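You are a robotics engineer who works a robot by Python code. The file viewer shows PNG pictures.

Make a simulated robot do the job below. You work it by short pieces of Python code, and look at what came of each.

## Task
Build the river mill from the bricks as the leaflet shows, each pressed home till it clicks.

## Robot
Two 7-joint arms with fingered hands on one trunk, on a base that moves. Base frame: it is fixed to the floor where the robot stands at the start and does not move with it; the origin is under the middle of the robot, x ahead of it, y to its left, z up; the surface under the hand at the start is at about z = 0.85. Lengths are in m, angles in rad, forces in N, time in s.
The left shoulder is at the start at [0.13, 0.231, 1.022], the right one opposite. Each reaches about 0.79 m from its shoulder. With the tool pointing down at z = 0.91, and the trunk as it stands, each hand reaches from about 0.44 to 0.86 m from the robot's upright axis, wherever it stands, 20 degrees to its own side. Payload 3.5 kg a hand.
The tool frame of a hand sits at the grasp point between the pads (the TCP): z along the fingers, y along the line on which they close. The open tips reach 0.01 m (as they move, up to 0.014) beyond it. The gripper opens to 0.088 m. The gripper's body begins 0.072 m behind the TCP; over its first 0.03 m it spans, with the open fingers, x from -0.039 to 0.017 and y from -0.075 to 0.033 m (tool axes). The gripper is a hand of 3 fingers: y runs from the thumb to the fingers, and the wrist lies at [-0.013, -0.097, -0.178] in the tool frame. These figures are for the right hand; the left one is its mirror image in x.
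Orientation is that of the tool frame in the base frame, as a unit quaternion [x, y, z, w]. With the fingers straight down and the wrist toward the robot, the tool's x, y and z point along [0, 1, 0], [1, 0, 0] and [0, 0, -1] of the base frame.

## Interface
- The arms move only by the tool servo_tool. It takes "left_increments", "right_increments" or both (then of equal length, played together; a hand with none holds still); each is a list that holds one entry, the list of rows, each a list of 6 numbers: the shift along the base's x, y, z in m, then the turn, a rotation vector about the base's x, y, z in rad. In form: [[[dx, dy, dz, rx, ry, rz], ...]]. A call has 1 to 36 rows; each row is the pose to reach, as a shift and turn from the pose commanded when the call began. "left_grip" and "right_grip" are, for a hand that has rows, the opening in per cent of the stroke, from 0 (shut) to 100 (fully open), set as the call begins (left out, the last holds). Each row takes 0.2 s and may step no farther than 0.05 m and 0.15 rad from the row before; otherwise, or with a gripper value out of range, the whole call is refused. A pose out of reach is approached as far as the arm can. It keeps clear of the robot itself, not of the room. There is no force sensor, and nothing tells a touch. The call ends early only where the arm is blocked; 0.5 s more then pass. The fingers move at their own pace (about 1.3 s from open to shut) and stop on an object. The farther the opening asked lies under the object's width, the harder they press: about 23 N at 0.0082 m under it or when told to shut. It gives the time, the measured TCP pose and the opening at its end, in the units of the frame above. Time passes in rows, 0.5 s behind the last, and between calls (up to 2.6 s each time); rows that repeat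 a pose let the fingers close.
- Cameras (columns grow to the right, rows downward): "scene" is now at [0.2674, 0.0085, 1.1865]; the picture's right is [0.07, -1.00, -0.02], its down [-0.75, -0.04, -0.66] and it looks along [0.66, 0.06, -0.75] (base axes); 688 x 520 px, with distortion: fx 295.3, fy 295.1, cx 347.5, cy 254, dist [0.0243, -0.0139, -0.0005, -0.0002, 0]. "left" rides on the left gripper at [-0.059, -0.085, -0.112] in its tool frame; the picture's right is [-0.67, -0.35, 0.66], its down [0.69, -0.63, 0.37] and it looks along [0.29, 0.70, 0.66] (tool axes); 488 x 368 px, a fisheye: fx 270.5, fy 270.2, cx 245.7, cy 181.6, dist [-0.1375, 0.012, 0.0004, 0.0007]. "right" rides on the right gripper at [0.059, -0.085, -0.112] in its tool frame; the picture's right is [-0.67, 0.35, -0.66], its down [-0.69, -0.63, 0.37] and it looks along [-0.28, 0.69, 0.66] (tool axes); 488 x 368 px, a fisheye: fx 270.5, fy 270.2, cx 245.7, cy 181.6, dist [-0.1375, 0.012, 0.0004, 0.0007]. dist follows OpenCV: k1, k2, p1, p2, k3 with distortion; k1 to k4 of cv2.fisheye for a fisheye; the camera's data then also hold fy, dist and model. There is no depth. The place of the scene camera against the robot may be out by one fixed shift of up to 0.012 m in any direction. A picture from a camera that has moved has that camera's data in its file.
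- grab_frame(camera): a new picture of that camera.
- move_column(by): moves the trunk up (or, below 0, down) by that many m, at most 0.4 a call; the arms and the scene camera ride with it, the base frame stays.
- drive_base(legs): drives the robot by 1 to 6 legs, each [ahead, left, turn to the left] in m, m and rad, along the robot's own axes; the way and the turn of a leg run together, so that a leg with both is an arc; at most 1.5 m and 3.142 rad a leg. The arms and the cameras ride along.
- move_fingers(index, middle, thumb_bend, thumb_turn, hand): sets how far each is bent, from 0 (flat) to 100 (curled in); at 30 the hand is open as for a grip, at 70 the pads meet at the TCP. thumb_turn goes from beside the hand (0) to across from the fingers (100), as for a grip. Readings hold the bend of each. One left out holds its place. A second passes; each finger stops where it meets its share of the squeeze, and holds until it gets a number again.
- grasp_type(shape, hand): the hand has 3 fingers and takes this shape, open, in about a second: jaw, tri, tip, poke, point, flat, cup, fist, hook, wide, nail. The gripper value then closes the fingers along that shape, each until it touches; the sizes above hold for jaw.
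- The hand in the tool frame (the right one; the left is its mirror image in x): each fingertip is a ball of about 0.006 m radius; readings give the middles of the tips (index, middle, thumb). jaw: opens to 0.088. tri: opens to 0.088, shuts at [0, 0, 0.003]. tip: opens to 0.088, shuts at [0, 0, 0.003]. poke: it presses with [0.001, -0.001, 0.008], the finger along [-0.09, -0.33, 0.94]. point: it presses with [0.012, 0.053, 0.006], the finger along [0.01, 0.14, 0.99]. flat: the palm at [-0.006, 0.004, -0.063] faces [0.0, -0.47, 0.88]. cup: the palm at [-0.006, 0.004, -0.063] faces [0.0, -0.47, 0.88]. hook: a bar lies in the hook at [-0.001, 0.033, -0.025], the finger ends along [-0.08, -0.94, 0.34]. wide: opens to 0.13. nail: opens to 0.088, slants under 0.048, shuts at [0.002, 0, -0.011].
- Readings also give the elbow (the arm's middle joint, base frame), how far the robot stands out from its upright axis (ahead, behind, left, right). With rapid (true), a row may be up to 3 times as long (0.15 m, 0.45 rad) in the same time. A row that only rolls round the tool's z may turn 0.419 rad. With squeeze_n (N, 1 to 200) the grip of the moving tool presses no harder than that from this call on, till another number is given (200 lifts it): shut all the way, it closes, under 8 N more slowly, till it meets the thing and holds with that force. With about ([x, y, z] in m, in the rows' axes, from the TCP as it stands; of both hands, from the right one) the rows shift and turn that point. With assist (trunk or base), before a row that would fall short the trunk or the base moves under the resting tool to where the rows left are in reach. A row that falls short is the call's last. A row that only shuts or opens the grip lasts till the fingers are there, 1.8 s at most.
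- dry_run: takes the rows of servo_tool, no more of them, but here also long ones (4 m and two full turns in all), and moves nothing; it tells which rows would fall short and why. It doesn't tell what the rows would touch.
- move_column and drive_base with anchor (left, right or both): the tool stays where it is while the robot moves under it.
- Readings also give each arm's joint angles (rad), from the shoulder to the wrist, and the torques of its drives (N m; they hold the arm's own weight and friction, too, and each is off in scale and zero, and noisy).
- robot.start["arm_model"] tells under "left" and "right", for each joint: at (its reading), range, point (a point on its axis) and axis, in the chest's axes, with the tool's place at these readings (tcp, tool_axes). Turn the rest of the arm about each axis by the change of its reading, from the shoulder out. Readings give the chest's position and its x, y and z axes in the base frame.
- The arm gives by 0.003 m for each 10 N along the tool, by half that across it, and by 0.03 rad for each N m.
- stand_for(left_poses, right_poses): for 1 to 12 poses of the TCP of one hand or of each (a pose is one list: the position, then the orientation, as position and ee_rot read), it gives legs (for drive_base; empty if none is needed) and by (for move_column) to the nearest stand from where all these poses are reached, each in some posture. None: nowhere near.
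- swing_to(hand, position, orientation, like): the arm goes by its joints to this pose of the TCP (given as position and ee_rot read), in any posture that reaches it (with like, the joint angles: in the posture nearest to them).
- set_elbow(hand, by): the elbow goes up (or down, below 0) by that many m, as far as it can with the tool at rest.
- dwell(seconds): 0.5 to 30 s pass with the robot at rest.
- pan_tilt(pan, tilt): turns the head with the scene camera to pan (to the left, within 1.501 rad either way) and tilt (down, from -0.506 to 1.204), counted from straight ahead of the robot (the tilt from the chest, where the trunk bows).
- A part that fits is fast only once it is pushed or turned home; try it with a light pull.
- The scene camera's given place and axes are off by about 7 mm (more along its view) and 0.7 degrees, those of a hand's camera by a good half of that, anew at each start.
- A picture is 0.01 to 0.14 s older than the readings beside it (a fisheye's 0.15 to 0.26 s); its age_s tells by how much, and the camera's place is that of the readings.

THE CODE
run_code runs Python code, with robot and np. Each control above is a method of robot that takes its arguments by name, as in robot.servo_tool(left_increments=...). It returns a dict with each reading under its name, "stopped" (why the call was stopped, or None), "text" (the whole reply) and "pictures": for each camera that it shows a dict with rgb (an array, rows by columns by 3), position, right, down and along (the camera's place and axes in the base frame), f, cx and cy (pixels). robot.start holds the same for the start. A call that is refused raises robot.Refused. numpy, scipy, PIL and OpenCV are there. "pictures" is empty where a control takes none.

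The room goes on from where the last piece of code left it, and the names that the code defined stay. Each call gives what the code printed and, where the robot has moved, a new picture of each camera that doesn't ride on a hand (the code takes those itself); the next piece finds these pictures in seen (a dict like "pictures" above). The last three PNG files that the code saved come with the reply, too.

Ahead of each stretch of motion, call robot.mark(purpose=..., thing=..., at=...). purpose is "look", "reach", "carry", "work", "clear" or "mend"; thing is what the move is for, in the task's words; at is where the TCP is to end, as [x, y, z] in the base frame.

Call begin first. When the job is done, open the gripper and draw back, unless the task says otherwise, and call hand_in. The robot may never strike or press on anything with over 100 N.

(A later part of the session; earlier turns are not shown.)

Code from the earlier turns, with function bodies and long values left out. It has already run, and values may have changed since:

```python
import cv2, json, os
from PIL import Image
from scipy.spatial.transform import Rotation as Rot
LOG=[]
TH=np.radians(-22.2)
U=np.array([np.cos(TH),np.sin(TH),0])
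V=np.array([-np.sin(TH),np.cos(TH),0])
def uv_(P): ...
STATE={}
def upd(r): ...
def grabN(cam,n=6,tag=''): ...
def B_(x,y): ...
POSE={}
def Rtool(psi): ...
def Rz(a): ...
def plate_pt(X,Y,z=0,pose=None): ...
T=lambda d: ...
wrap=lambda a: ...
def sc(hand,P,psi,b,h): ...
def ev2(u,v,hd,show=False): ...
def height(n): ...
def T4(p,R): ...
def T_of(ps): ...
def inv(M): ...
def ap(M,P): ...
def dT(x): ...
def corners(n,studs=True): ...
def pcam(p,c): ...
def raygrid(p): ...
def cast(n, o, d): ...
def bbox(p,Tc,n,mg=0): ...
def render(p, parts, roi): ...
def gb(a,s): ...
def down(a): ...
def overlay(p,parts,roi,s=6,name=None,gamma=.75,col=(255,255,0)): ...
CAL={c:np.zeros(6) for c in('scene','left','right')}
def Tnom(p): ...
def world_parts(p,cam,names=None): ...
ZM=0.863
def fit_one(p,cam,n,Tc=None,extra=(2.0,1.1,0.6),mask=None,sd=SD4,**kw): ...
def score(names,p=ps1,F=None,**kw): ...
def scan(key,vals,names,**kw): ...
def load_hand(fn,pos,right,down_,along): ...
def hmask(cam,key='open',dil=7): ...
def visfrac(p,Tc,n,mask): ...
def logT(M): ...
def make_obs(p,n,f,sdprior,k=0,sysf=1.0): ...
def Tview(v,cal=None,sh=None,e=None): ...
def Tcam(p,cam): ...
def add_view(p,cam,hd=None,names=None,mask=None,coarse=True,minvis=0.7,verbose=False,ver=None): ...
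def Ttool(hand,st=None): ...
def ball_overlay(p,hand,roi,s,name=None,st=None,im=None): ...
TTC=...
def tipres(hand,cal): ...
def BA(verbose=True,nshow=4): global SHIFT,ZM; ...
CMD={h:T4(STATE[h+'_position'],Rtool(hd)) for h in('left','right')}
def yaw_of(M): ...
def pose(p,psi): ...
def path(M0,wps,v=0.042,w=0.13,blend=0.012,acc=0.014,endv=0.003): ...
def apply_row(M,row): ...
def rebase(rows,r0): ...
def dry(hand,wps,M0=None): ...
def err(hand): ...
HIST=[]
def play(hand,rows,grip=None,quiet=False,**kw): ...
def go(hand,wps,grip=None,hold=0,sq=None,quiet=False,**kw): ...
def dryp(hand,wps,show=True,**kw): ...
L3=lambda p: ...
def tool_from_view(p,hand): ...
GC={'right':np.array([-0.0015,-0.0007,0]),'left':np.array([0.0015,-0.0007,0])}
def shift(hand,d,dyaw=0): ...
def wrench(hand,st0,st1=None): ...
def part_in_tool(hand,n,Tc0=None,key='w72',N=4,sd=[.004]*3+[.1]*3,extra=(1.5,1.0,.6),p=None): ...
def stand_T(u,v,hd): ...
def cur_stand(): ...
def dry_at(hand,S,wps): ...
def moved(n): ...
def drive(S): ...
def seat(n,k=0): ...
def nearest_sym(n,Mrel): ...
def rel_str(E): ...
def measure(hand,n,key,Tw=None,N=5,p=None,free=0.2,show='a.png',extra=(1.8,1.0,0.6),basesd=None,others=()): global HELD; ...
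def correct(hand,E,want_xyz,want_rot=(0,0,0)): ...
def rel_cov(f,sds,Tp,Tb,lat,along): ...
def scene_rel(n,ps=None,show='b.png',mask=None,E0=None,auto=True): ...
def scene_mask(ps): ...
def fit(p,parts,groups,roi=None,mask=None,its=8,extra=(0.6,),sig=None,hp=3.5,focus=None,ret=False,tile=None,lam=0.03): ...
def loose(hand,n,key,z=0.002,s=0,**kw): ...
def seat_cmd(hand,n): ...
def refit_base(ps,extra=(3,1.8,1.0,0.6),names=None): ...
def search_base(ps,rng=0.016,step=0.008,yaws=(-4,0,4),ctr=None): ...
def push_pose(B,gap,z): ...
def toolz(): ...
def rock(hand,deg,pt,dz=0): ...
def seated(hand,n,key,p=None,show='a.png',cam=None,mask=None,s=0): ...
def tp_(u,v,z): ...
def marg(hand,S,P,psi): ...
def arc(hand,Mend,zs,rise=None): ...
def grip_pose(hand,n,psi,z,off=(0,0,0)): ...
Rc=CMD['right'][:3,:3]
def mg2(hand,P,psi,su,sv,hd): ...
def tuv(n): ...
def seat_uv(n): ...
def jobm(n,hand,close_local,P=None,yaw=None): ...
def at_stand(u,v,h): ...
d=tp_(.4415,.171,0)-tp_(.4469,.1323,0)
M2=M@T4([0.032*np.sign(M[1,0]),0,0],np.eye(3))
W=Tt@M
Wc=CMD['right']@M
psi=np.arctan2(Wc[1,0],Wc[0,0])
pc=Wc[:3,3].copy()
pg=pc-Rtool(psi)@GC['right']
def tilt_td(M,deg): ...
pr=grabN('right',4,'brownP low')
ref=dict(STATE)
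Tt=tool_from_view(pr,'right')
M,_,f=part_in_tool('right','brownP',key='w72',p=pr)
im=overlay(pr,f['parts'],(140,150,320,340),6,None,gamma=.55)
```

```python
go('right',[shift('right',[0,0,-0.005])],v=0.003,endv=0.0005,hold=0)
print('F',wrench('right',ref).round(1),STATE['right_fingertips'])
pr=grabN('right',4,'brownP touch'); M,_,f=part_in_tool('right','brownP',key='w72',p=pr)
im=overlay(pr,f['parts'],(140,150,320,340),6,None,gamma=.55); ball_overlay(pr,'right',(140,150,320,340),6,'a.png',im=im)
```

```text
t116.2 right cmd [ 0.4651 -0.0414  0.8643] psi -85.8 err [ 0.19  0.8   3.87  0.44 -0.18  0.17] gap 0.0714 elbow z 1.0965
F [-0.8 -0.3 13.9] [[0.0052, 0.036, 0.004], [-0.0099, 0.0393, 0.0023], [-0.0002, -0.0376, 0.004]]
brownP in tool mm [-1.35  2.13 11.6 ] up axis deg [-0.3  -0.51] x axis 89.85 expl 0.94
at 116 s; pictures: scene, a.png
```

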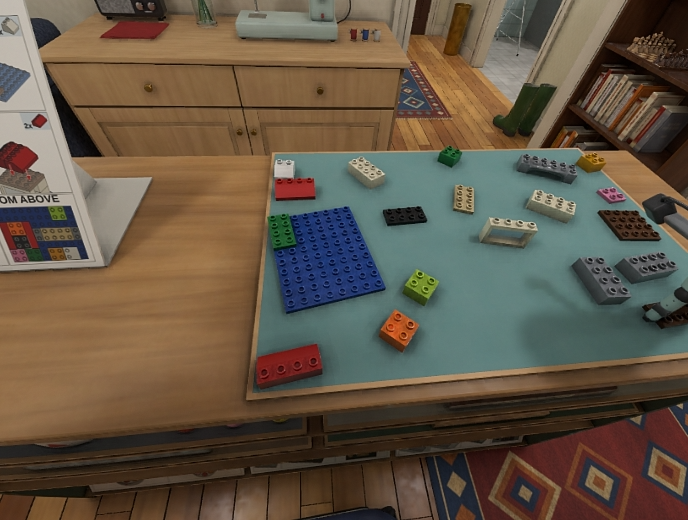

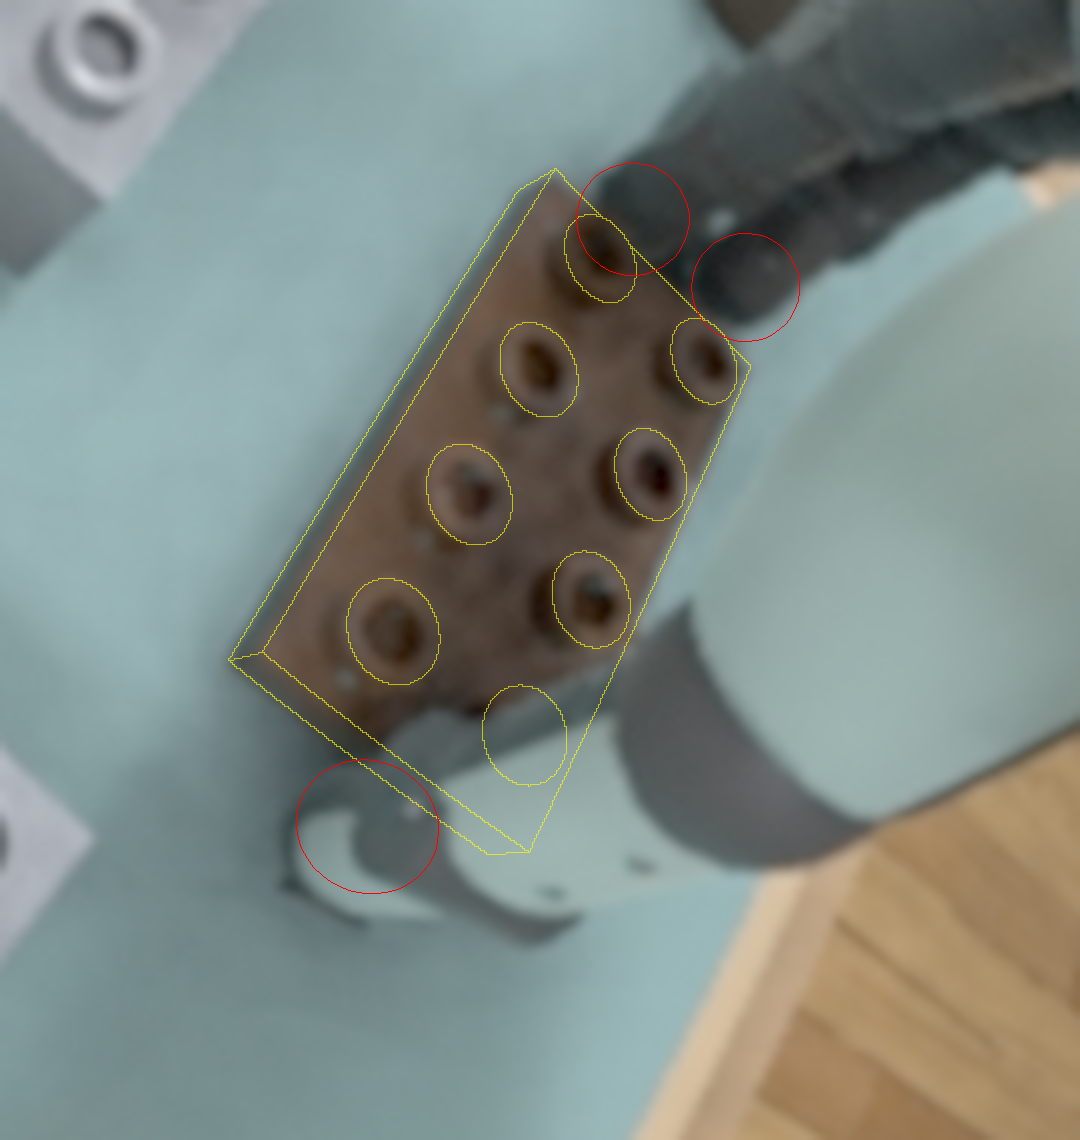

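```python
Wc=CMD['right']@M; pc=Wc[:3,3].copy()
want=tp_(.4435,.173,0); d=want-pc; d[2]=0; dyaw=wrap(T(-89)-yaw_of(CMD['right']))
robot.mark(purpose='work',thing='brown 2x4 plate (slide it clear of the grey brick)',at=L3(CMD['right'][:3,3]+d+[0,0,.004]))
go('right',[shift('right',[0,0,0.0038]),shift('right',d+Rc@[0,0.0015,0]+[0,0,0.004],dyaw)],grip=72,v=0.012,endv=0.001,acc=0.005,blend=0.002)
pr=grabN('right',4,'brownP pushed'); M,_,f=part_in_tool('right','brownP',Tc0=M,key='w72',p=pr,extra=(2.5,1.5,1,.6))
im=overlay(pr,f['parts'],(120,130,340,350),5,None,gamma=.55); ball_overlay(pr,'right',(120,130,340,350),5,'a.png',im=im)
Wc=CMD['right']@M; print(uv_(Wc[:3,3]),np.degrees(np.arctan2(Wc[1,0],Wc[0,0])-TH))
```

```text
t118.1 right cmd [ 0.4776 -0.0071  0.8683] psi -89.0 err [-0.06  1.7   3.17 -0.27 -0.19  0.47] gap 0.0638 elbow z 1.1014
brownP in tool mm [ 0.72  9.55 18.58] up axis deg [ 0.31 -4.91] x axis 87.33 expl 0.82
[[0.4457 0.1641 0.8499]] -86.32963997338977
at 118 s; pictures: scene, a.png
```

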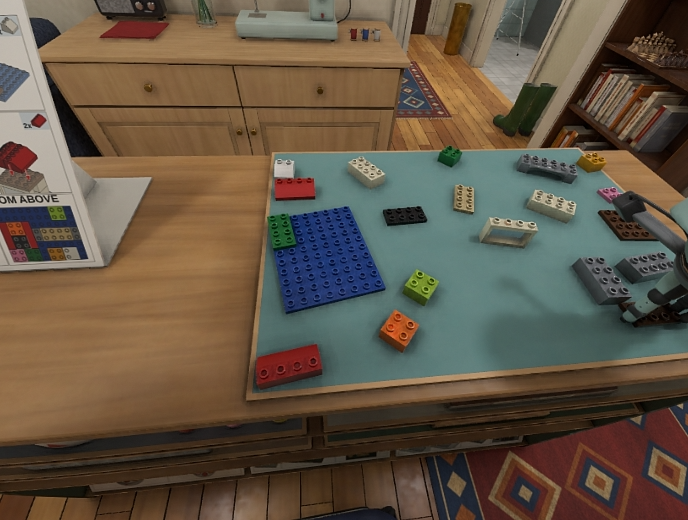

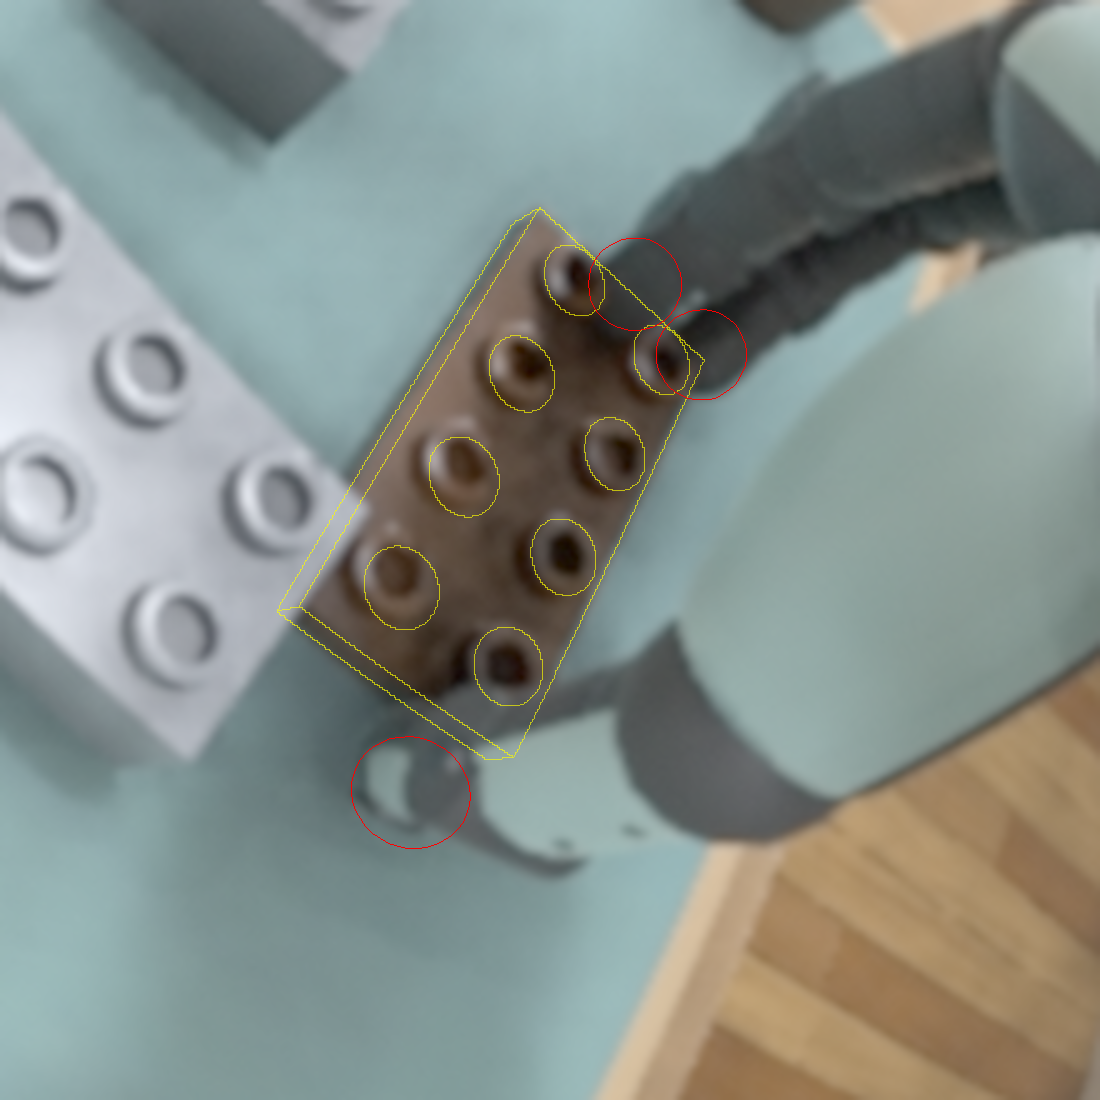

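```python
def fit_loose(hand,n,key,p=None,others=(),P0=None,sd=[.004,.004,.0012,.004,.004,.1],extra=(2.5,1.5,1.0,.6),show='a.png',update=True):
    """a part lying on the mat, seen by a hand camera, with its neighbours for the occlusions; gives its pose in the tool and in my commanded frame"""
    p=p or grabN(hand,4,n); Tc=Tcam(p,hand); Ti=inv(Tc); C=TTC[hand]@dT(CAL[hand])
    parts=[(n,Ti@T_of(POSE[n] if P0 is None else P0))]+[(m,Ti@T_of(POSE[m])) for m in others]
    f=fit(p,parts,[dict(idx=[i],T=parts[i][1],sd=sd) for i in range(len(parts))],mask=hmask(hand,key,9),extra=extra)
    M=C@f['parts'][0][1]; W=Tc@f['parts'][0][1]; Wc=CMD[hand]@M
    print(n,'in tool',(M[:3,3]*1e3).round(1),'table',uv_(W[:3,3])[0],'yaw %.1f'%np.degrees(np.arctan2(W[1,0],W[0,0])-TH),'cmd frame',uv_(Wc[:3,3])[0],f"expl {f['expl']:.2f}",'moved',(f['groups'][0]['x']*[1e3,1e3,1e3,57.3,57.3,57.3]).round(1))
    if update: POSE[n]=np.array([W[0,3],W[1,3],ZM,np.arctan2(W[1,0],W[0,0])])
    if show:
        c=pcam(p,f['parts'][0][1][:3,3])[0].astype(int); x0=int(np.clip(c[0]-110,0,268)); y0=int(np.clip(c[1]-100,0,168)); roi=(x0,y0,x0+220,y0+200)
        ball_overlay(p,hand,roi,5,show,im=overlay(p,f['parts'],roi,5,None,gamma=.55))
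    return M,Wc
P0=np.r_[tp_(.4445,.166,ZM-0.001),T(-87)]
M,Wc=fit_loose('right','brownP','w72',p=pr,others=['greyA','greyB'],P0=P0)
for psd in (6,3,0):
    pn=Wc[:3,3].copy()+V*0.003; Mp=pose([pn[0],pn[1],ZM-0.007],T(psd)); Mh=pose([pn[0],pn[1],ZM+0.03],T(psd))
    print(psd,dryp('right',[shift('right',[0,0,.025]),Mh,Mp],show=False)[:150])
```

```text
brownP in tool [ 3.7  5.  13. ] table [0.449  0.1692 0.8594] yaw -89.3 cmd frame [0.4486 0.1688 0.8554] expl 0.96 moved [-3.   4.6  1.5  0.  -0.3 -2.3]
6 right hand would fall short: row 7, 8, 9, 10 (row 7: joint 2, 4 at its end (1 is at the shoulder); short by 0.002 m and 0.07 rad; another posture of t
3 right hand would fall short: row 7, 8, 9, 10 (row 7: joint 2, 4 at its end (1 is at the shoulder); short by 0.001 m and 0.122 rad; another posture of 
0 right hand would fall short: row 7, 8, 9, 10 (row 7: joint 2, 4 at its end (1 is at the shoulder); short by 0.002 m and 0.07 rad; another posture of t
at 118 s; pictures: scene, a.png
```

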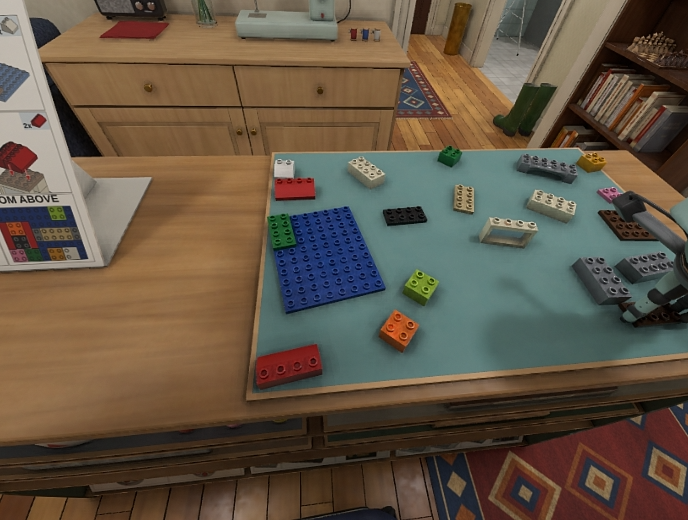

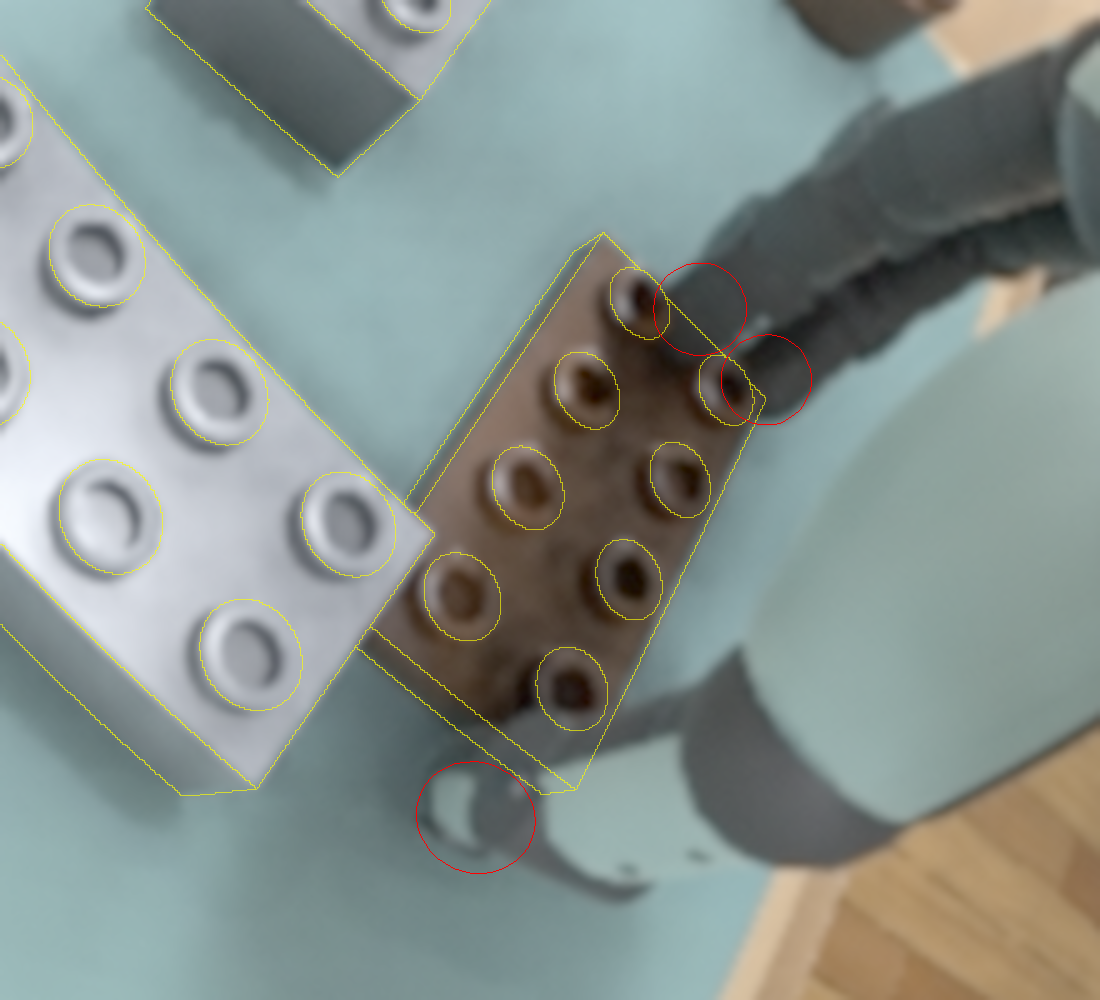

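```python
pn=Wc[:3,3].copy()+V*0.0035; psn=T(1.5)
def nail_path(M0):
    return [pose(np.r_[pn[:2],ZM+0.036]+0.028*U-0.012*V,T(-45)),pose(np.r_[pn[:2],ZM+0.034]+0.008*U-0.002*V,T(-6)),pose(np.r_[pn[:2],ZM+0.024],psn),pose(np.r_[pn[:2],ZM+0.012],psn)]
print(dryp('right',[shift('right',[0,0,.028])]+nail_path(None)+[pose(np.r_[pn[:2],ZM-0.008],psn)],show=False,blend=0.006)[:250])
```

```text
every row is in reach
at 118 s; pictures: scene
```

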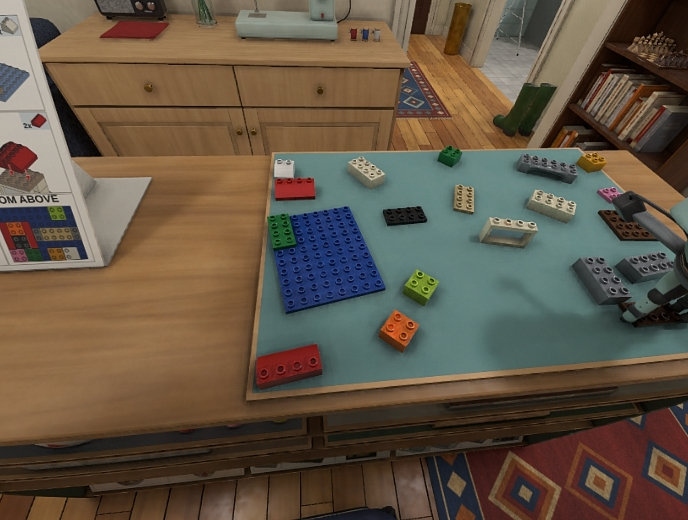

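```python
robot.mark(purpose='reach',thing='brown 2x4 plate',at=L3(np.r_[pn[:2],ZM-0.007]))
go('right',[shift('right',[0,0,.032])],v=0.02,quiet=True)
upd(robot.grasp_type(shape='nail',hand='right'))
wp=nail_path(None); wp[0][2,3]+=0.004
go('right',wp,grip=44,blend=0.006,endv=0.001)
M,Wc=fit_loose('right','brownP','n42',others=['greyA','greyB'],extra=(1.8,1.0,.6)); pr=LOG[-1]['p']
Image.fromarray(cv2.resize(pr['rgb'],None,fx=2.5,fy=2.5,interpolation=cv2.INTER_CUBIC)).save('b.png'); print(STATE['right_fingertips'])
```

```text
t123.8 right cmd [ 0.4804 -0.01    0.8708] psi 1.5 err [-0.02  1.61  0.07  0.12  0.22  0.08] gap 0.0404 elbow z 1.0722
brownP in tool [-3.5  1.1 14.6] table [0.4489 0.1714 0.8568] yaw -90.4 cmd frame [0.4498 0.1688 0.8562] expl 0.95 moved [-2.3 -0.1 -2.1 -0.3 -0.1 -1.1]
[[0.0008, 0.026, -0.0102], [-0.0085, -0.0031, -0.0387], [0.0006, -0.0261, -0.011]]
at 124 s; pictures: scene, a.png, b.png
```

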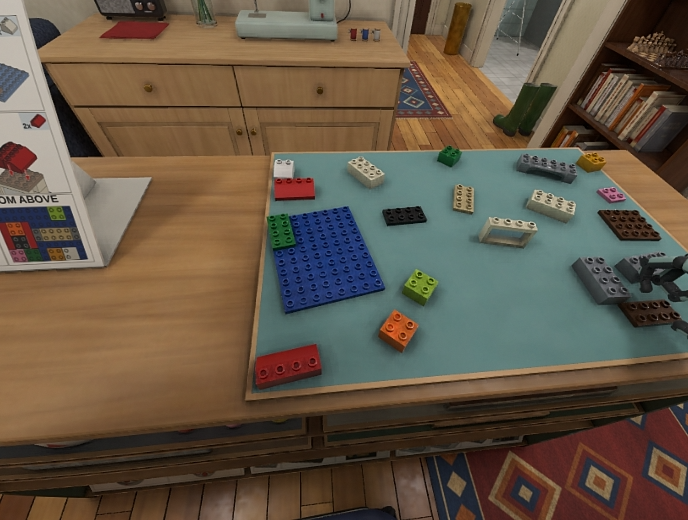

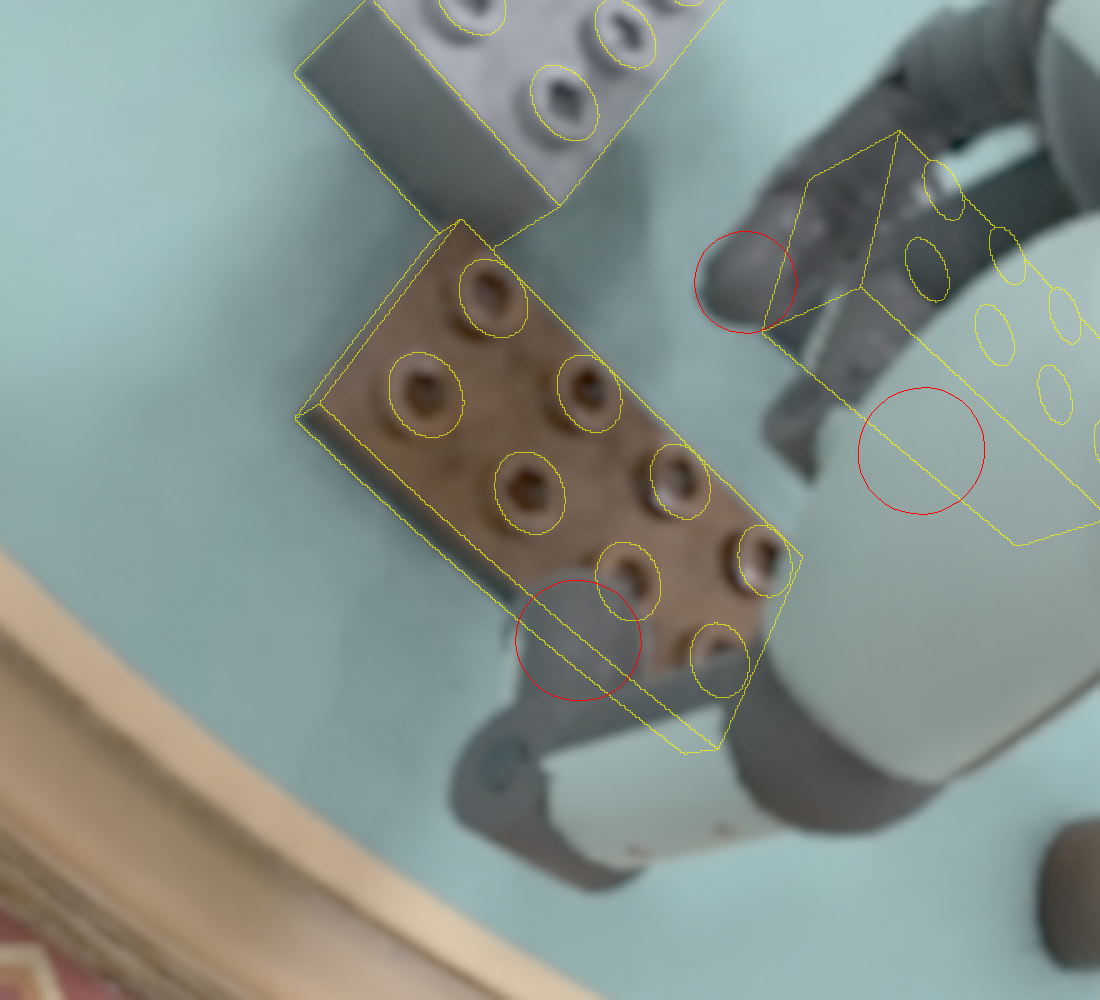

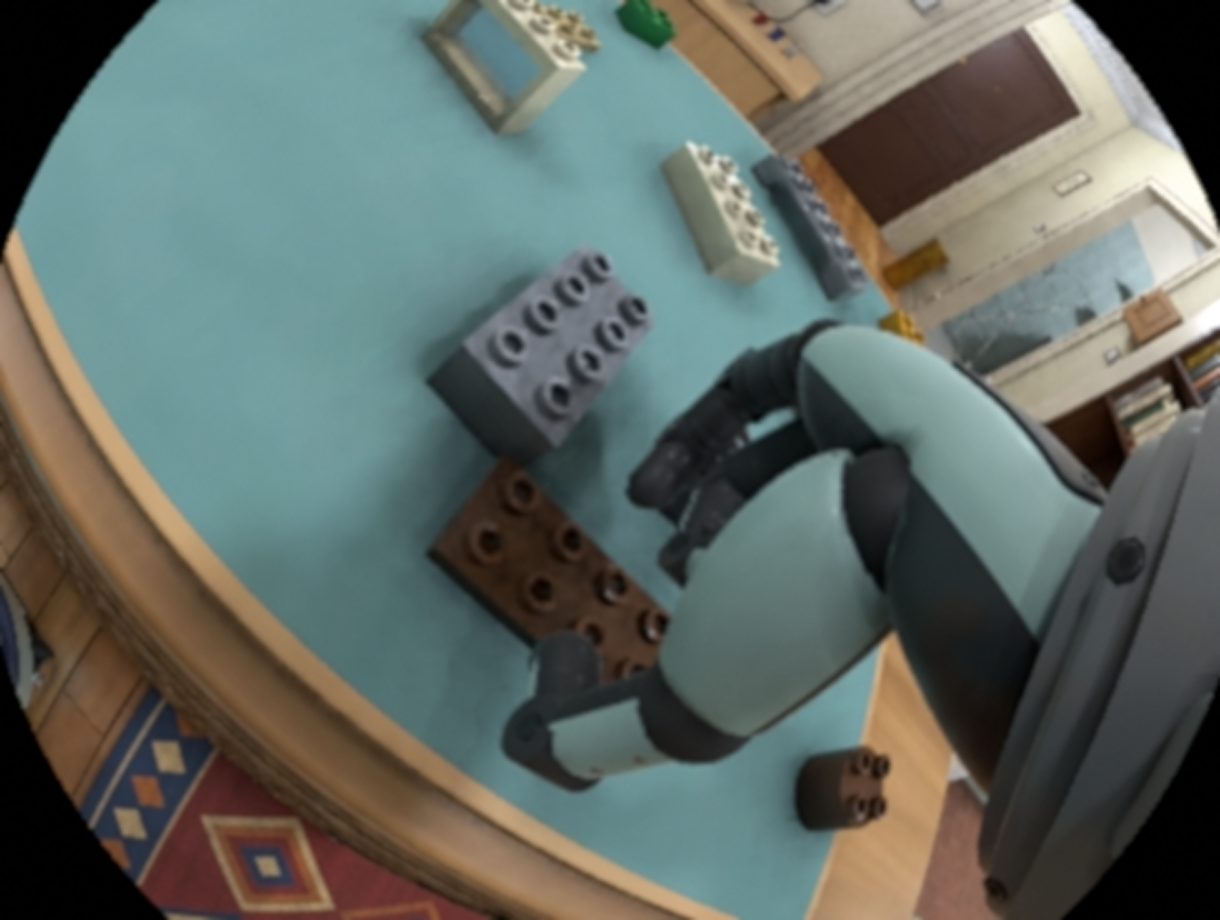

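```python
Rc=CMD['right'][:3,:3]; tgt=CMD['right'][:3,3]+Rc@np.array([-0.0025,0.0007,0]); tgt[2]=ZM-0.0068
ref=dict(STATE)
go('right',[T4(tgt,Rz(np.radians(-1))@Rc)],v=0.008,endv=0.001); print('F',wrench('right',ref).round(1))
go('right',[CMD['right']],grip=27,sq=5,hold=2); print('F',wrench('right',ref).round(1),STATE['right_fingertips'])
robot.mark(purpose='carry',thing='brown 2x4 plate',at=L3(plate_pt(7,1,0.002)))
play('right',[[0,0,.008*i,0,0,0] for i in (1,2,3,4)])
Tc0=T4([0,0,-0.005],Rot.from_rotvec([np.radians(-11),0,0]).as_matrix()@np.diag([1.,-1,-1]))
M,pr,f=part_in_tool('right','brownP',Tc0=Tc0,key='n25',sd=[.004]*3+[.2]*3,extra=(2.5,1.5,1,.6))
ball_overlay(pr,'right',(140,140,320,320),6,'a.png',im=overlay(pr,f['parts'],(140,140,320,320),6,None,gamma=.55))
```

```text
t124.9 right cmd [ 0.4802 -0.0126  0.852 ] psi 0.5 err [0.21 1.79 1.57 0.35 0.1  0.51] gap 0.0408 elbow z 1.0931
F [ 3.1 -1.5 -0.3]
t126.2 right cmd [ 0.4802 -0.0126  0.852 ] psi 0.5 err [-0.29  1.09  0.37  0.38  0.26  0.51] gap 0.0246 elbow z 1.0941
F [ 0.1 -0.3  1.3] [[0.002, 0.0166, -0.0112], [-0.008, -0.0029, -0.0427], [0.0012, -0.0198, -0.0116]]
t127.4 right cmd [ 0.4802 -0.0126  0.884 ] psi 0.5 err [-0.59  0.89  1.37  0.32  0.35  0.51] gap 0.0239 elbow z 1.097
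brownP in tool mm [  3.51  -5.53 -12.55] up axis deg [ -3.25 -23.24] x axis 2.54 expl 0.70
at 127 s; pictures: scene, a.png
```

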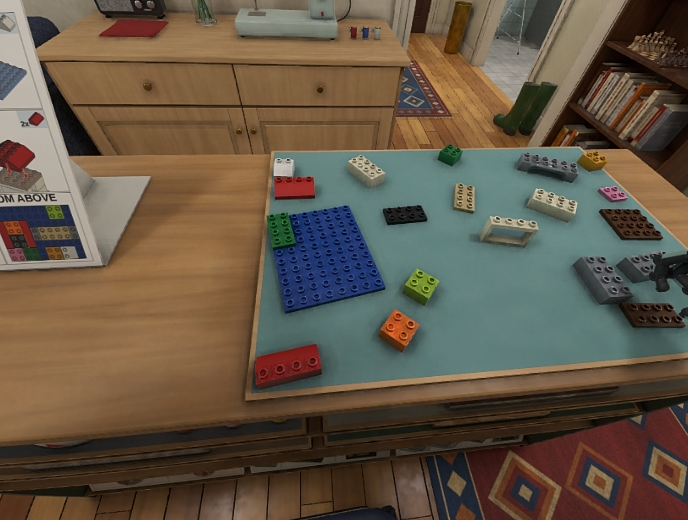

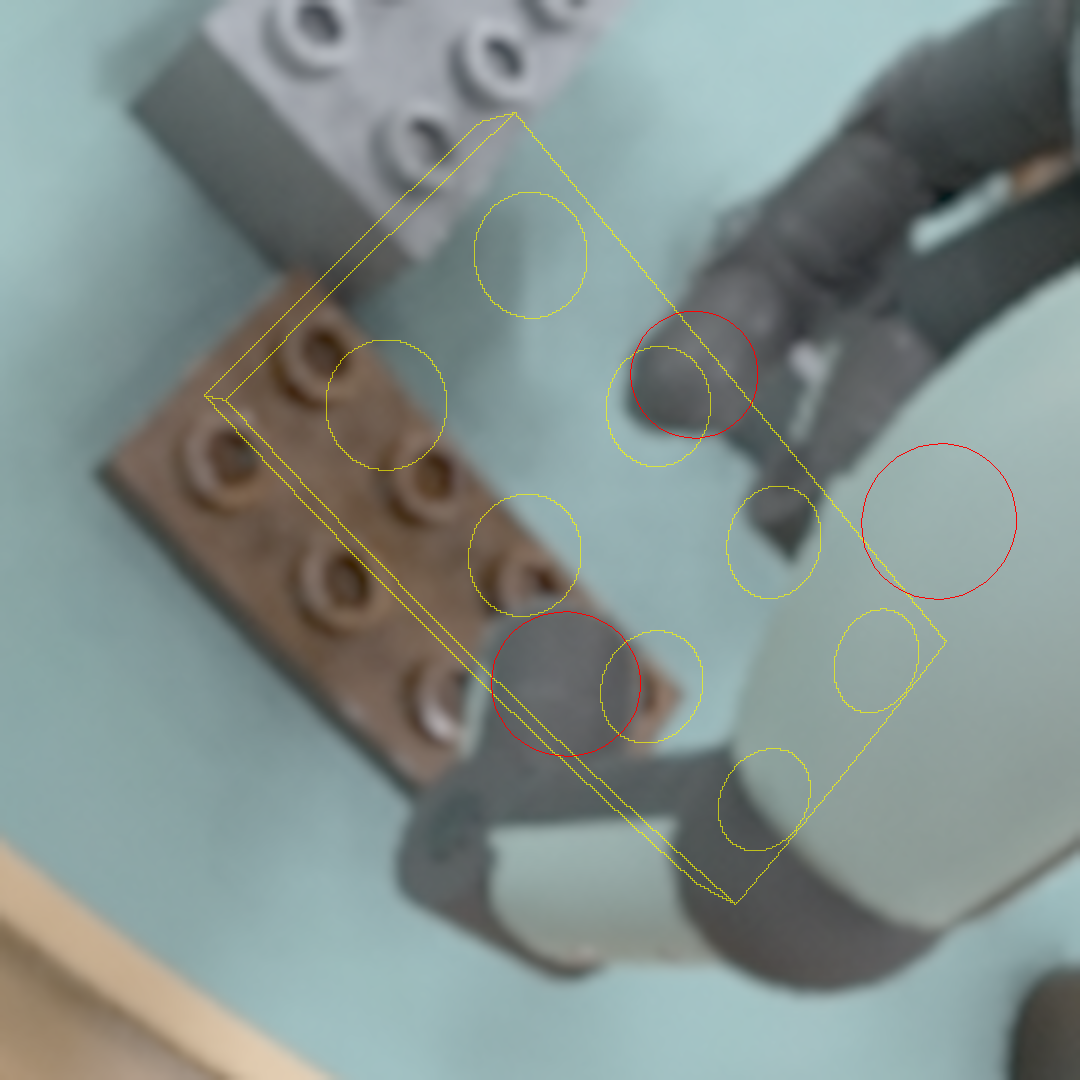

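```python
M,Wc=fit_loose('right','brownP','n25',p=pr,others=['greyA','greyB'])
for i in (20,22,24,30):
    l=LOG[i]; M_,_,_=part_in_tool('right','greenP',Tc0=T4([0,0,l['r']['right_position'][2]-ZM],np.diag([1.,-1,-1])),key='n42',p=l['p']); print('   reading z',(l['r']['right_position'][2]-ZM)*1e3,l['r']['t'])
for h,Mc,st in HIST:
    if 29<st['t']<44: print(st['t'],round((Mc[2,3]-ZM)*1e3,1),round((st['right_position'][2]-ZM)*1e3,1),st['right_finger_gap'],st['right_joint torques'])
for h,Mc,st in HIST[-4:]: print(st['t'],round((Mc[2,3]-ZM)*1e3,1),round((st['right_position'][2]-ZM)*1e3,1),st['right_finger_gap'],st['right_joint torques'],st['chest position'])
```

```text
brownP in tool [ 1.3 -1.5 25.5] table [0.4467 0.1724 0.8594] yaw -96.1 cmd frame [0.4478 0.1711 0.8585] expl 0.95 moved [-1.  -2.3  0.6  0.1 -0.1 -5.7]
greenP in tool mm [0.02 1.46 2.32] up axis deg [0.37 0.81] x axis 0.86 expl 0.90
   reading z 0.5713022138533752 30.3
greenP in tool mm [-0.56  0.24 -2.43] up axis deg [-0.16 -0.03] x axis 0.1 expl 0.89
   reading z -4.128697786146662 31.4
greenP in tool mm [ 0.32  0.19 -4.48] up axis deg [0.38 0.58] x axis 0.48 expl 0.89
   reading z -4.828697786146696 32.2
greenP in tool mm [ 1.73  0.92 -5.91] up axis deg [-4.68 -3.09] x axis -2.03 expl 0.80
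   reading z -5.928697786146686 37.4
30.3 1.2 0.6 0.0392 [17.31, 3.34, 6.24, -2.86, -0.36, -0.01, 0.02]
30.9 -3.3 -3.8 0.0392 [17.96, 4.21, 5.95, -2.46, -0.36, -0.02, 0.06]
31.4 -4.8 -4.1 0.0393 [18.0, 3.34, 6.16, -2.31, -0.33, 0.04, 0.03]
32.2 -6.8 -4.8 0.0399 [15.87, 2.5, 5.76, -2.09, -0.01, -0.03, -0.01]
32.9 -6.8 -4.9 0.0303 [15.8, 2.67, 5.81, -1.9, -0.07, -0.23, 0.0]
34.6 23.2 24.9 0.0208 [17.24, 2.83, 6.27, -2.83, -0.39, 0.01, 0.04]
36.1 -5.8 -3.4 0.0204 [13.36, 3.95, 2.7, -2.58, -0.54, -0.03, -0.01]
37.4 -7.3 -5.9 0.0296 [15.72, 2.86, 5.34, -2.69, -0.26, -0.22, 0.02]
39.7 17.7 17.3 0.0287 [17.21, 3.83, 5.98, -2.91, -0.35, -0.06, -0.02]
41.2 -6.7 -5.6 0.0389 [15.57, 2.42, 5.42, -2.26, -0.12, -0.21, -0.03]
42.3 -6.7 -6.1 0.0268 [15.73, 2.52, 5.69, -2.13, -0.04, 0.0, -0.04]
43.8 18.3 16.7 0.0233 [17.15, 3.07, 6.01, -2.94, -0.42, 0.06, -0.03]
123.8 12.0 12.1 0.0404 [-0.98, -0.97, 6.53, -1.35, -0.03, -0.28, -0.02] [0.3327, 0.4961, 1.0092]
124.9 -6.8 -5.2 0.0408 [-0.89, 0.24, 5.28, -0.74, 0.17, 0.1, 0.02] [0.3339, 0.4962, 1.0086]
126.2 -6.8 -6.4 0.0246 [-1.18, -0.19, 5.56, -0.88, 0.0, -0.29, 0.0] [0.3335, 0.4963, 1.0086]
127.4 25.2 26.6 0.0239 [-0.13, 0.74, 6.27, -1.74, -0.08, -0.32, -0.04] [0.3339, 0.4961, 1.0086]
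at 127 s; pictures: a.png
```

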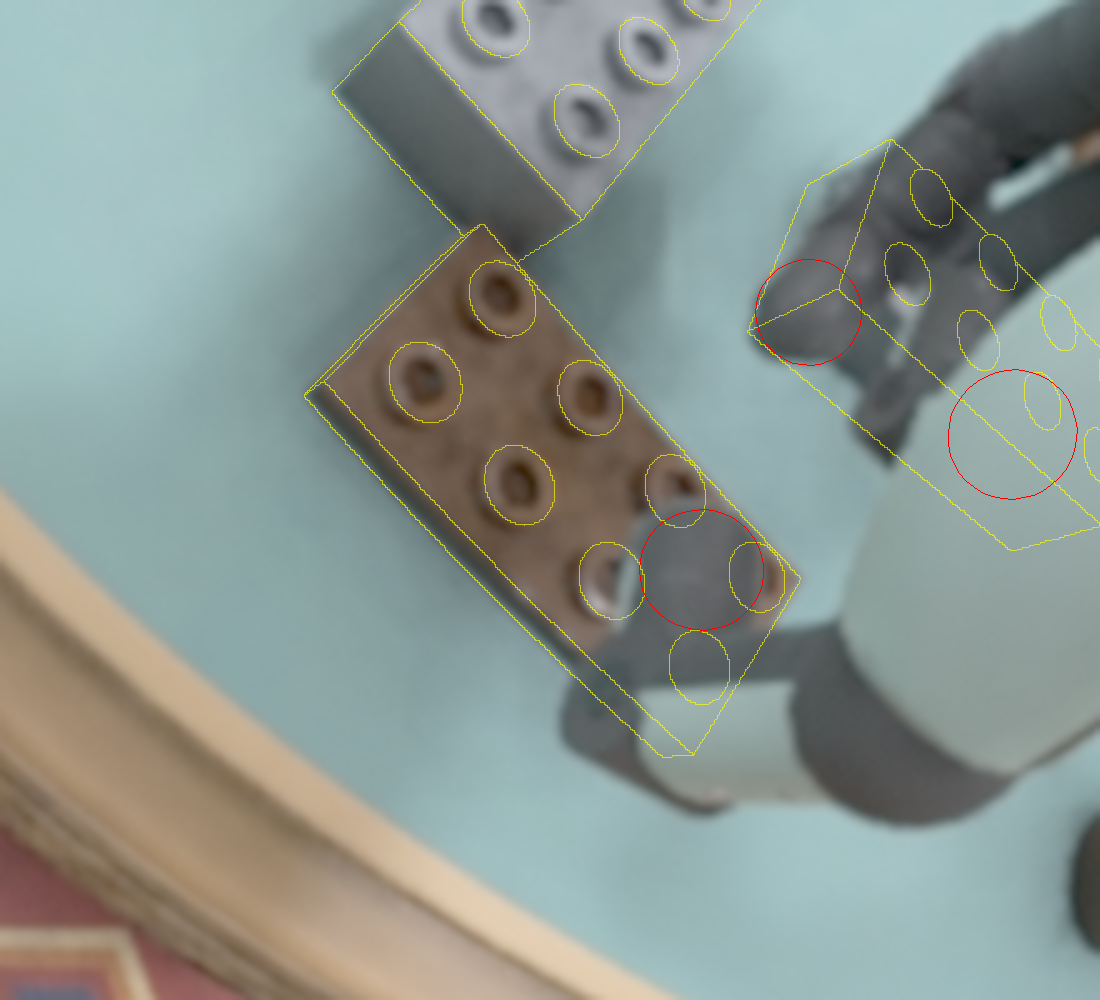

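```python
ims=[]
for i in (27,30,31,34):
    l=LOG[i]; ims.append(ball_overlay(l['p'],'right',(150,150,310,310),5,st=l['r']))
Image.fromarray(np.vstack([np.hstack(ims[:2]),np.hstack(ims[2:])])).save('a.png')
for i in range(24,37): 
    l=LOG[i]
    if l['cam']=='scene': print(i,l['tag'],l['r']['t'])
```

```text
26 nail 32.9
28 nail 34.6
32 after miss2 39.7
36 greenP over 50.1
at 127 s; pictures: a.png
```

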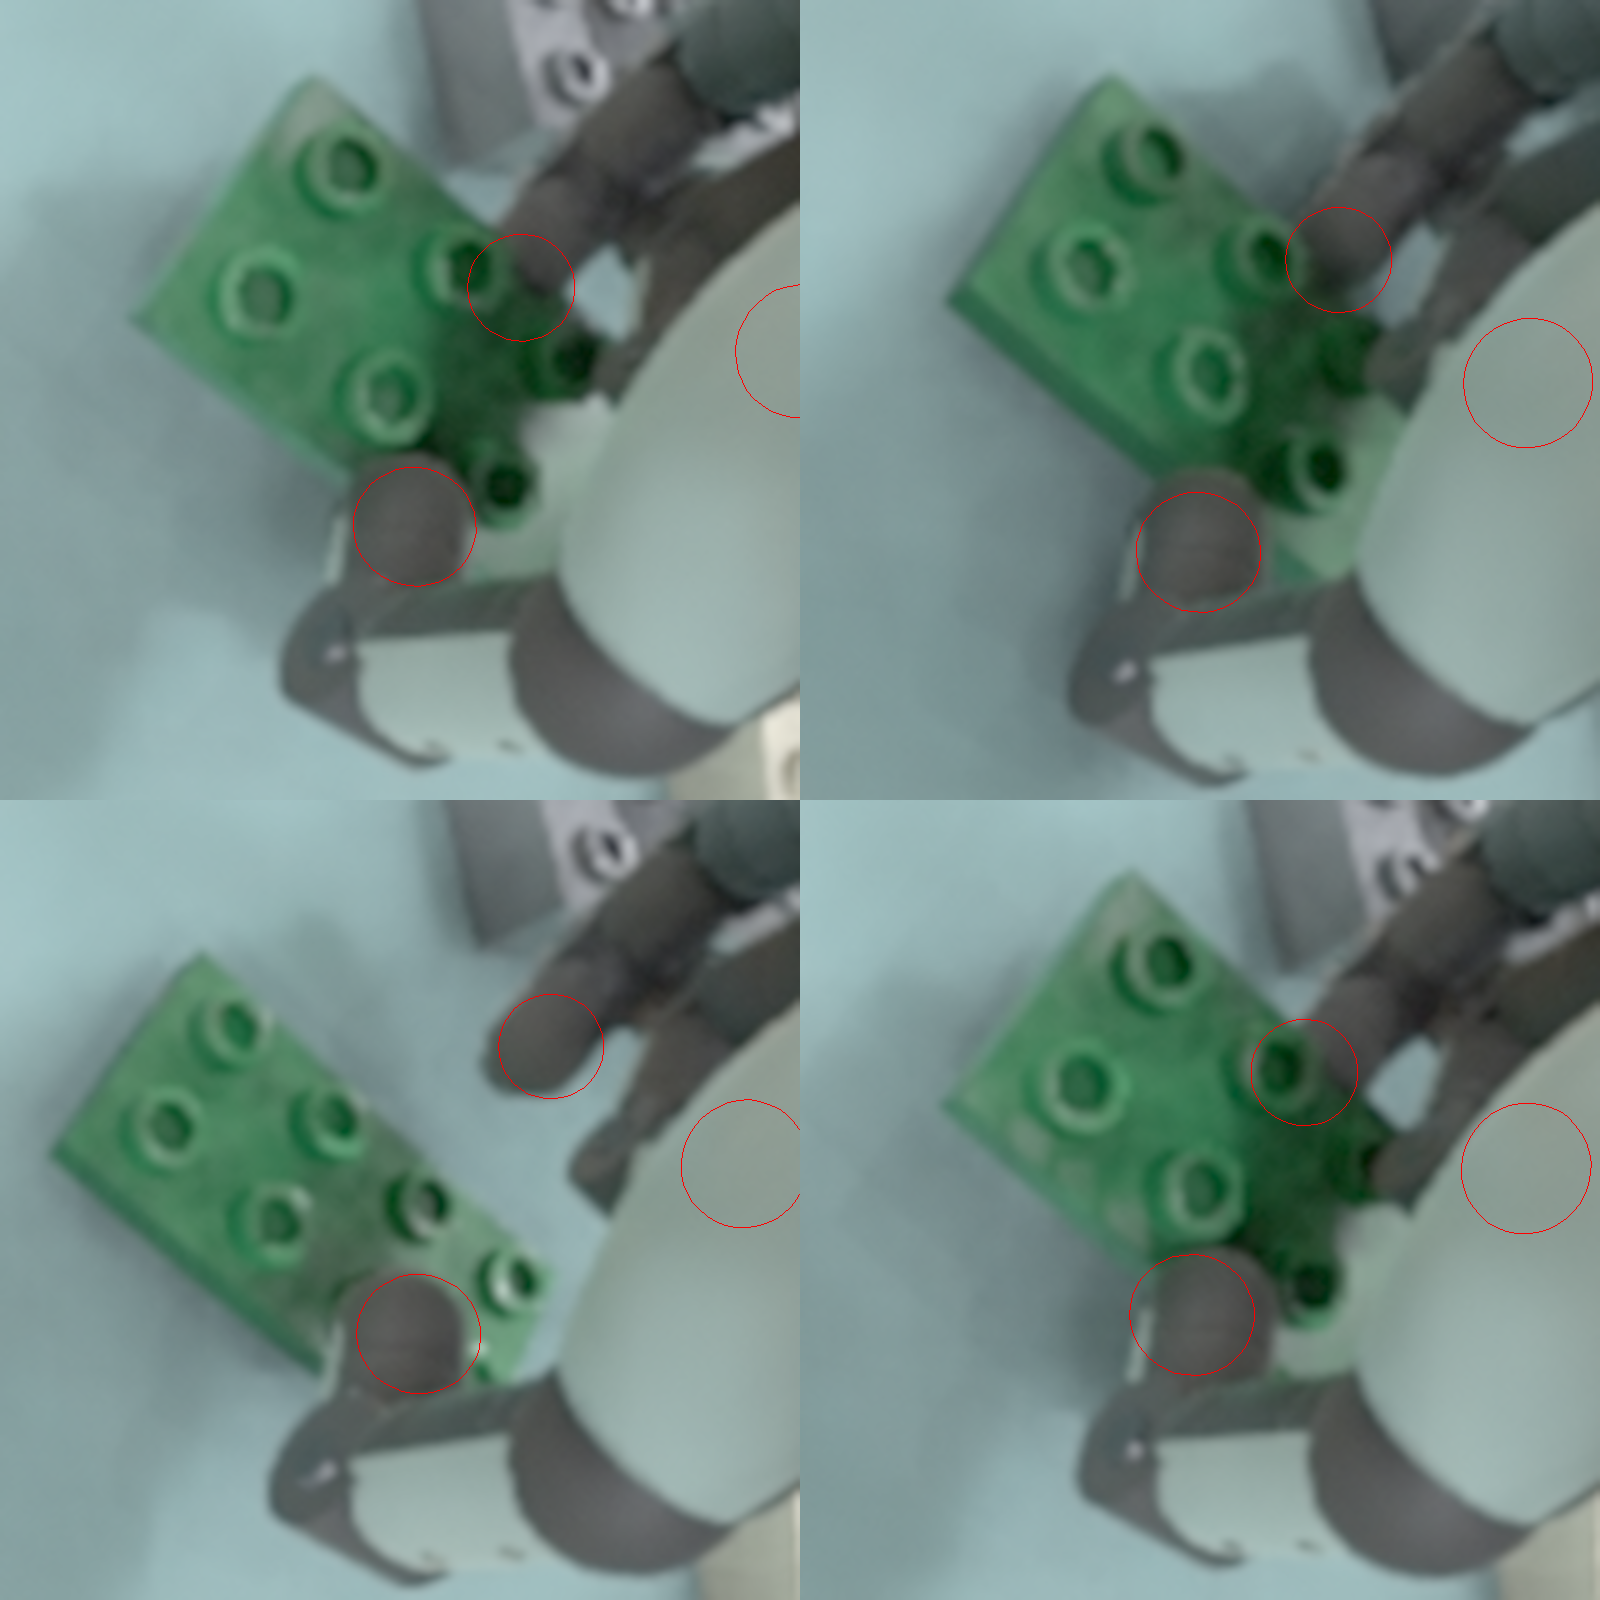

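```python
psn=np.arctan2(Wc[1,0],Wc[0,0])+np.pi/2+np.radians(1); pn=Wc[:3,3]-Rtool(psn)@np.array([0.0003,0.002,0])
wp=[pose(np.r_[pn[:2],ZM+0.010],psn),pose(np.r_[pn[:2],ZM-0.0078],psn)]
t=dryp('right',wp,v=0.008,endv=0.001,blend=0.003)
if 'every' in t:
    robot.mark(purpose='mend',thing='brown 2x4 plate',at=L3(wp[-1][:3,3]))
    go('right',wp,grip=47,sq=200,v=0.008,endv=0.001,blend=0.003); print('F',wrench('right',ref).round(1),STATE['right_fingertips'],STATE['right_joint torques'])
    M,Wc=fit_loose('right','brownP','n42',others=['greyA'],extra=(1.5,1,.6),update=False)
```

```text
6 rows: every row is in reach
t128.8 right cmd [ 0.4773 -0.0102  0.851 ] psi -5.6 err [-0.85  1.85  3.37  0.16 -0.04  0.3 ] gap 0.0415 elbow z 1.0978
F [ 1.7 -0.   4. ] [[0.0013, 0.0273, -0.0109], [-0.0074, -0.0041, -0.0398], [0.0, -0.0278, -0.0109]] [-1.83, 0.13, 4.2, -0.78, 0.04, 0.13, 0.0]
brownP in tool [-0.1  0.5 -4.5] table [0.4458 0.1731 0.8585] yaw -95.5 cmd frame [0.4463 0.1708 0.8555] expl 0.96 moved [-0.6 -0.9 -0.3  0.5  0.1  0.6]
at 129 s; pictures: scene, a.png
```

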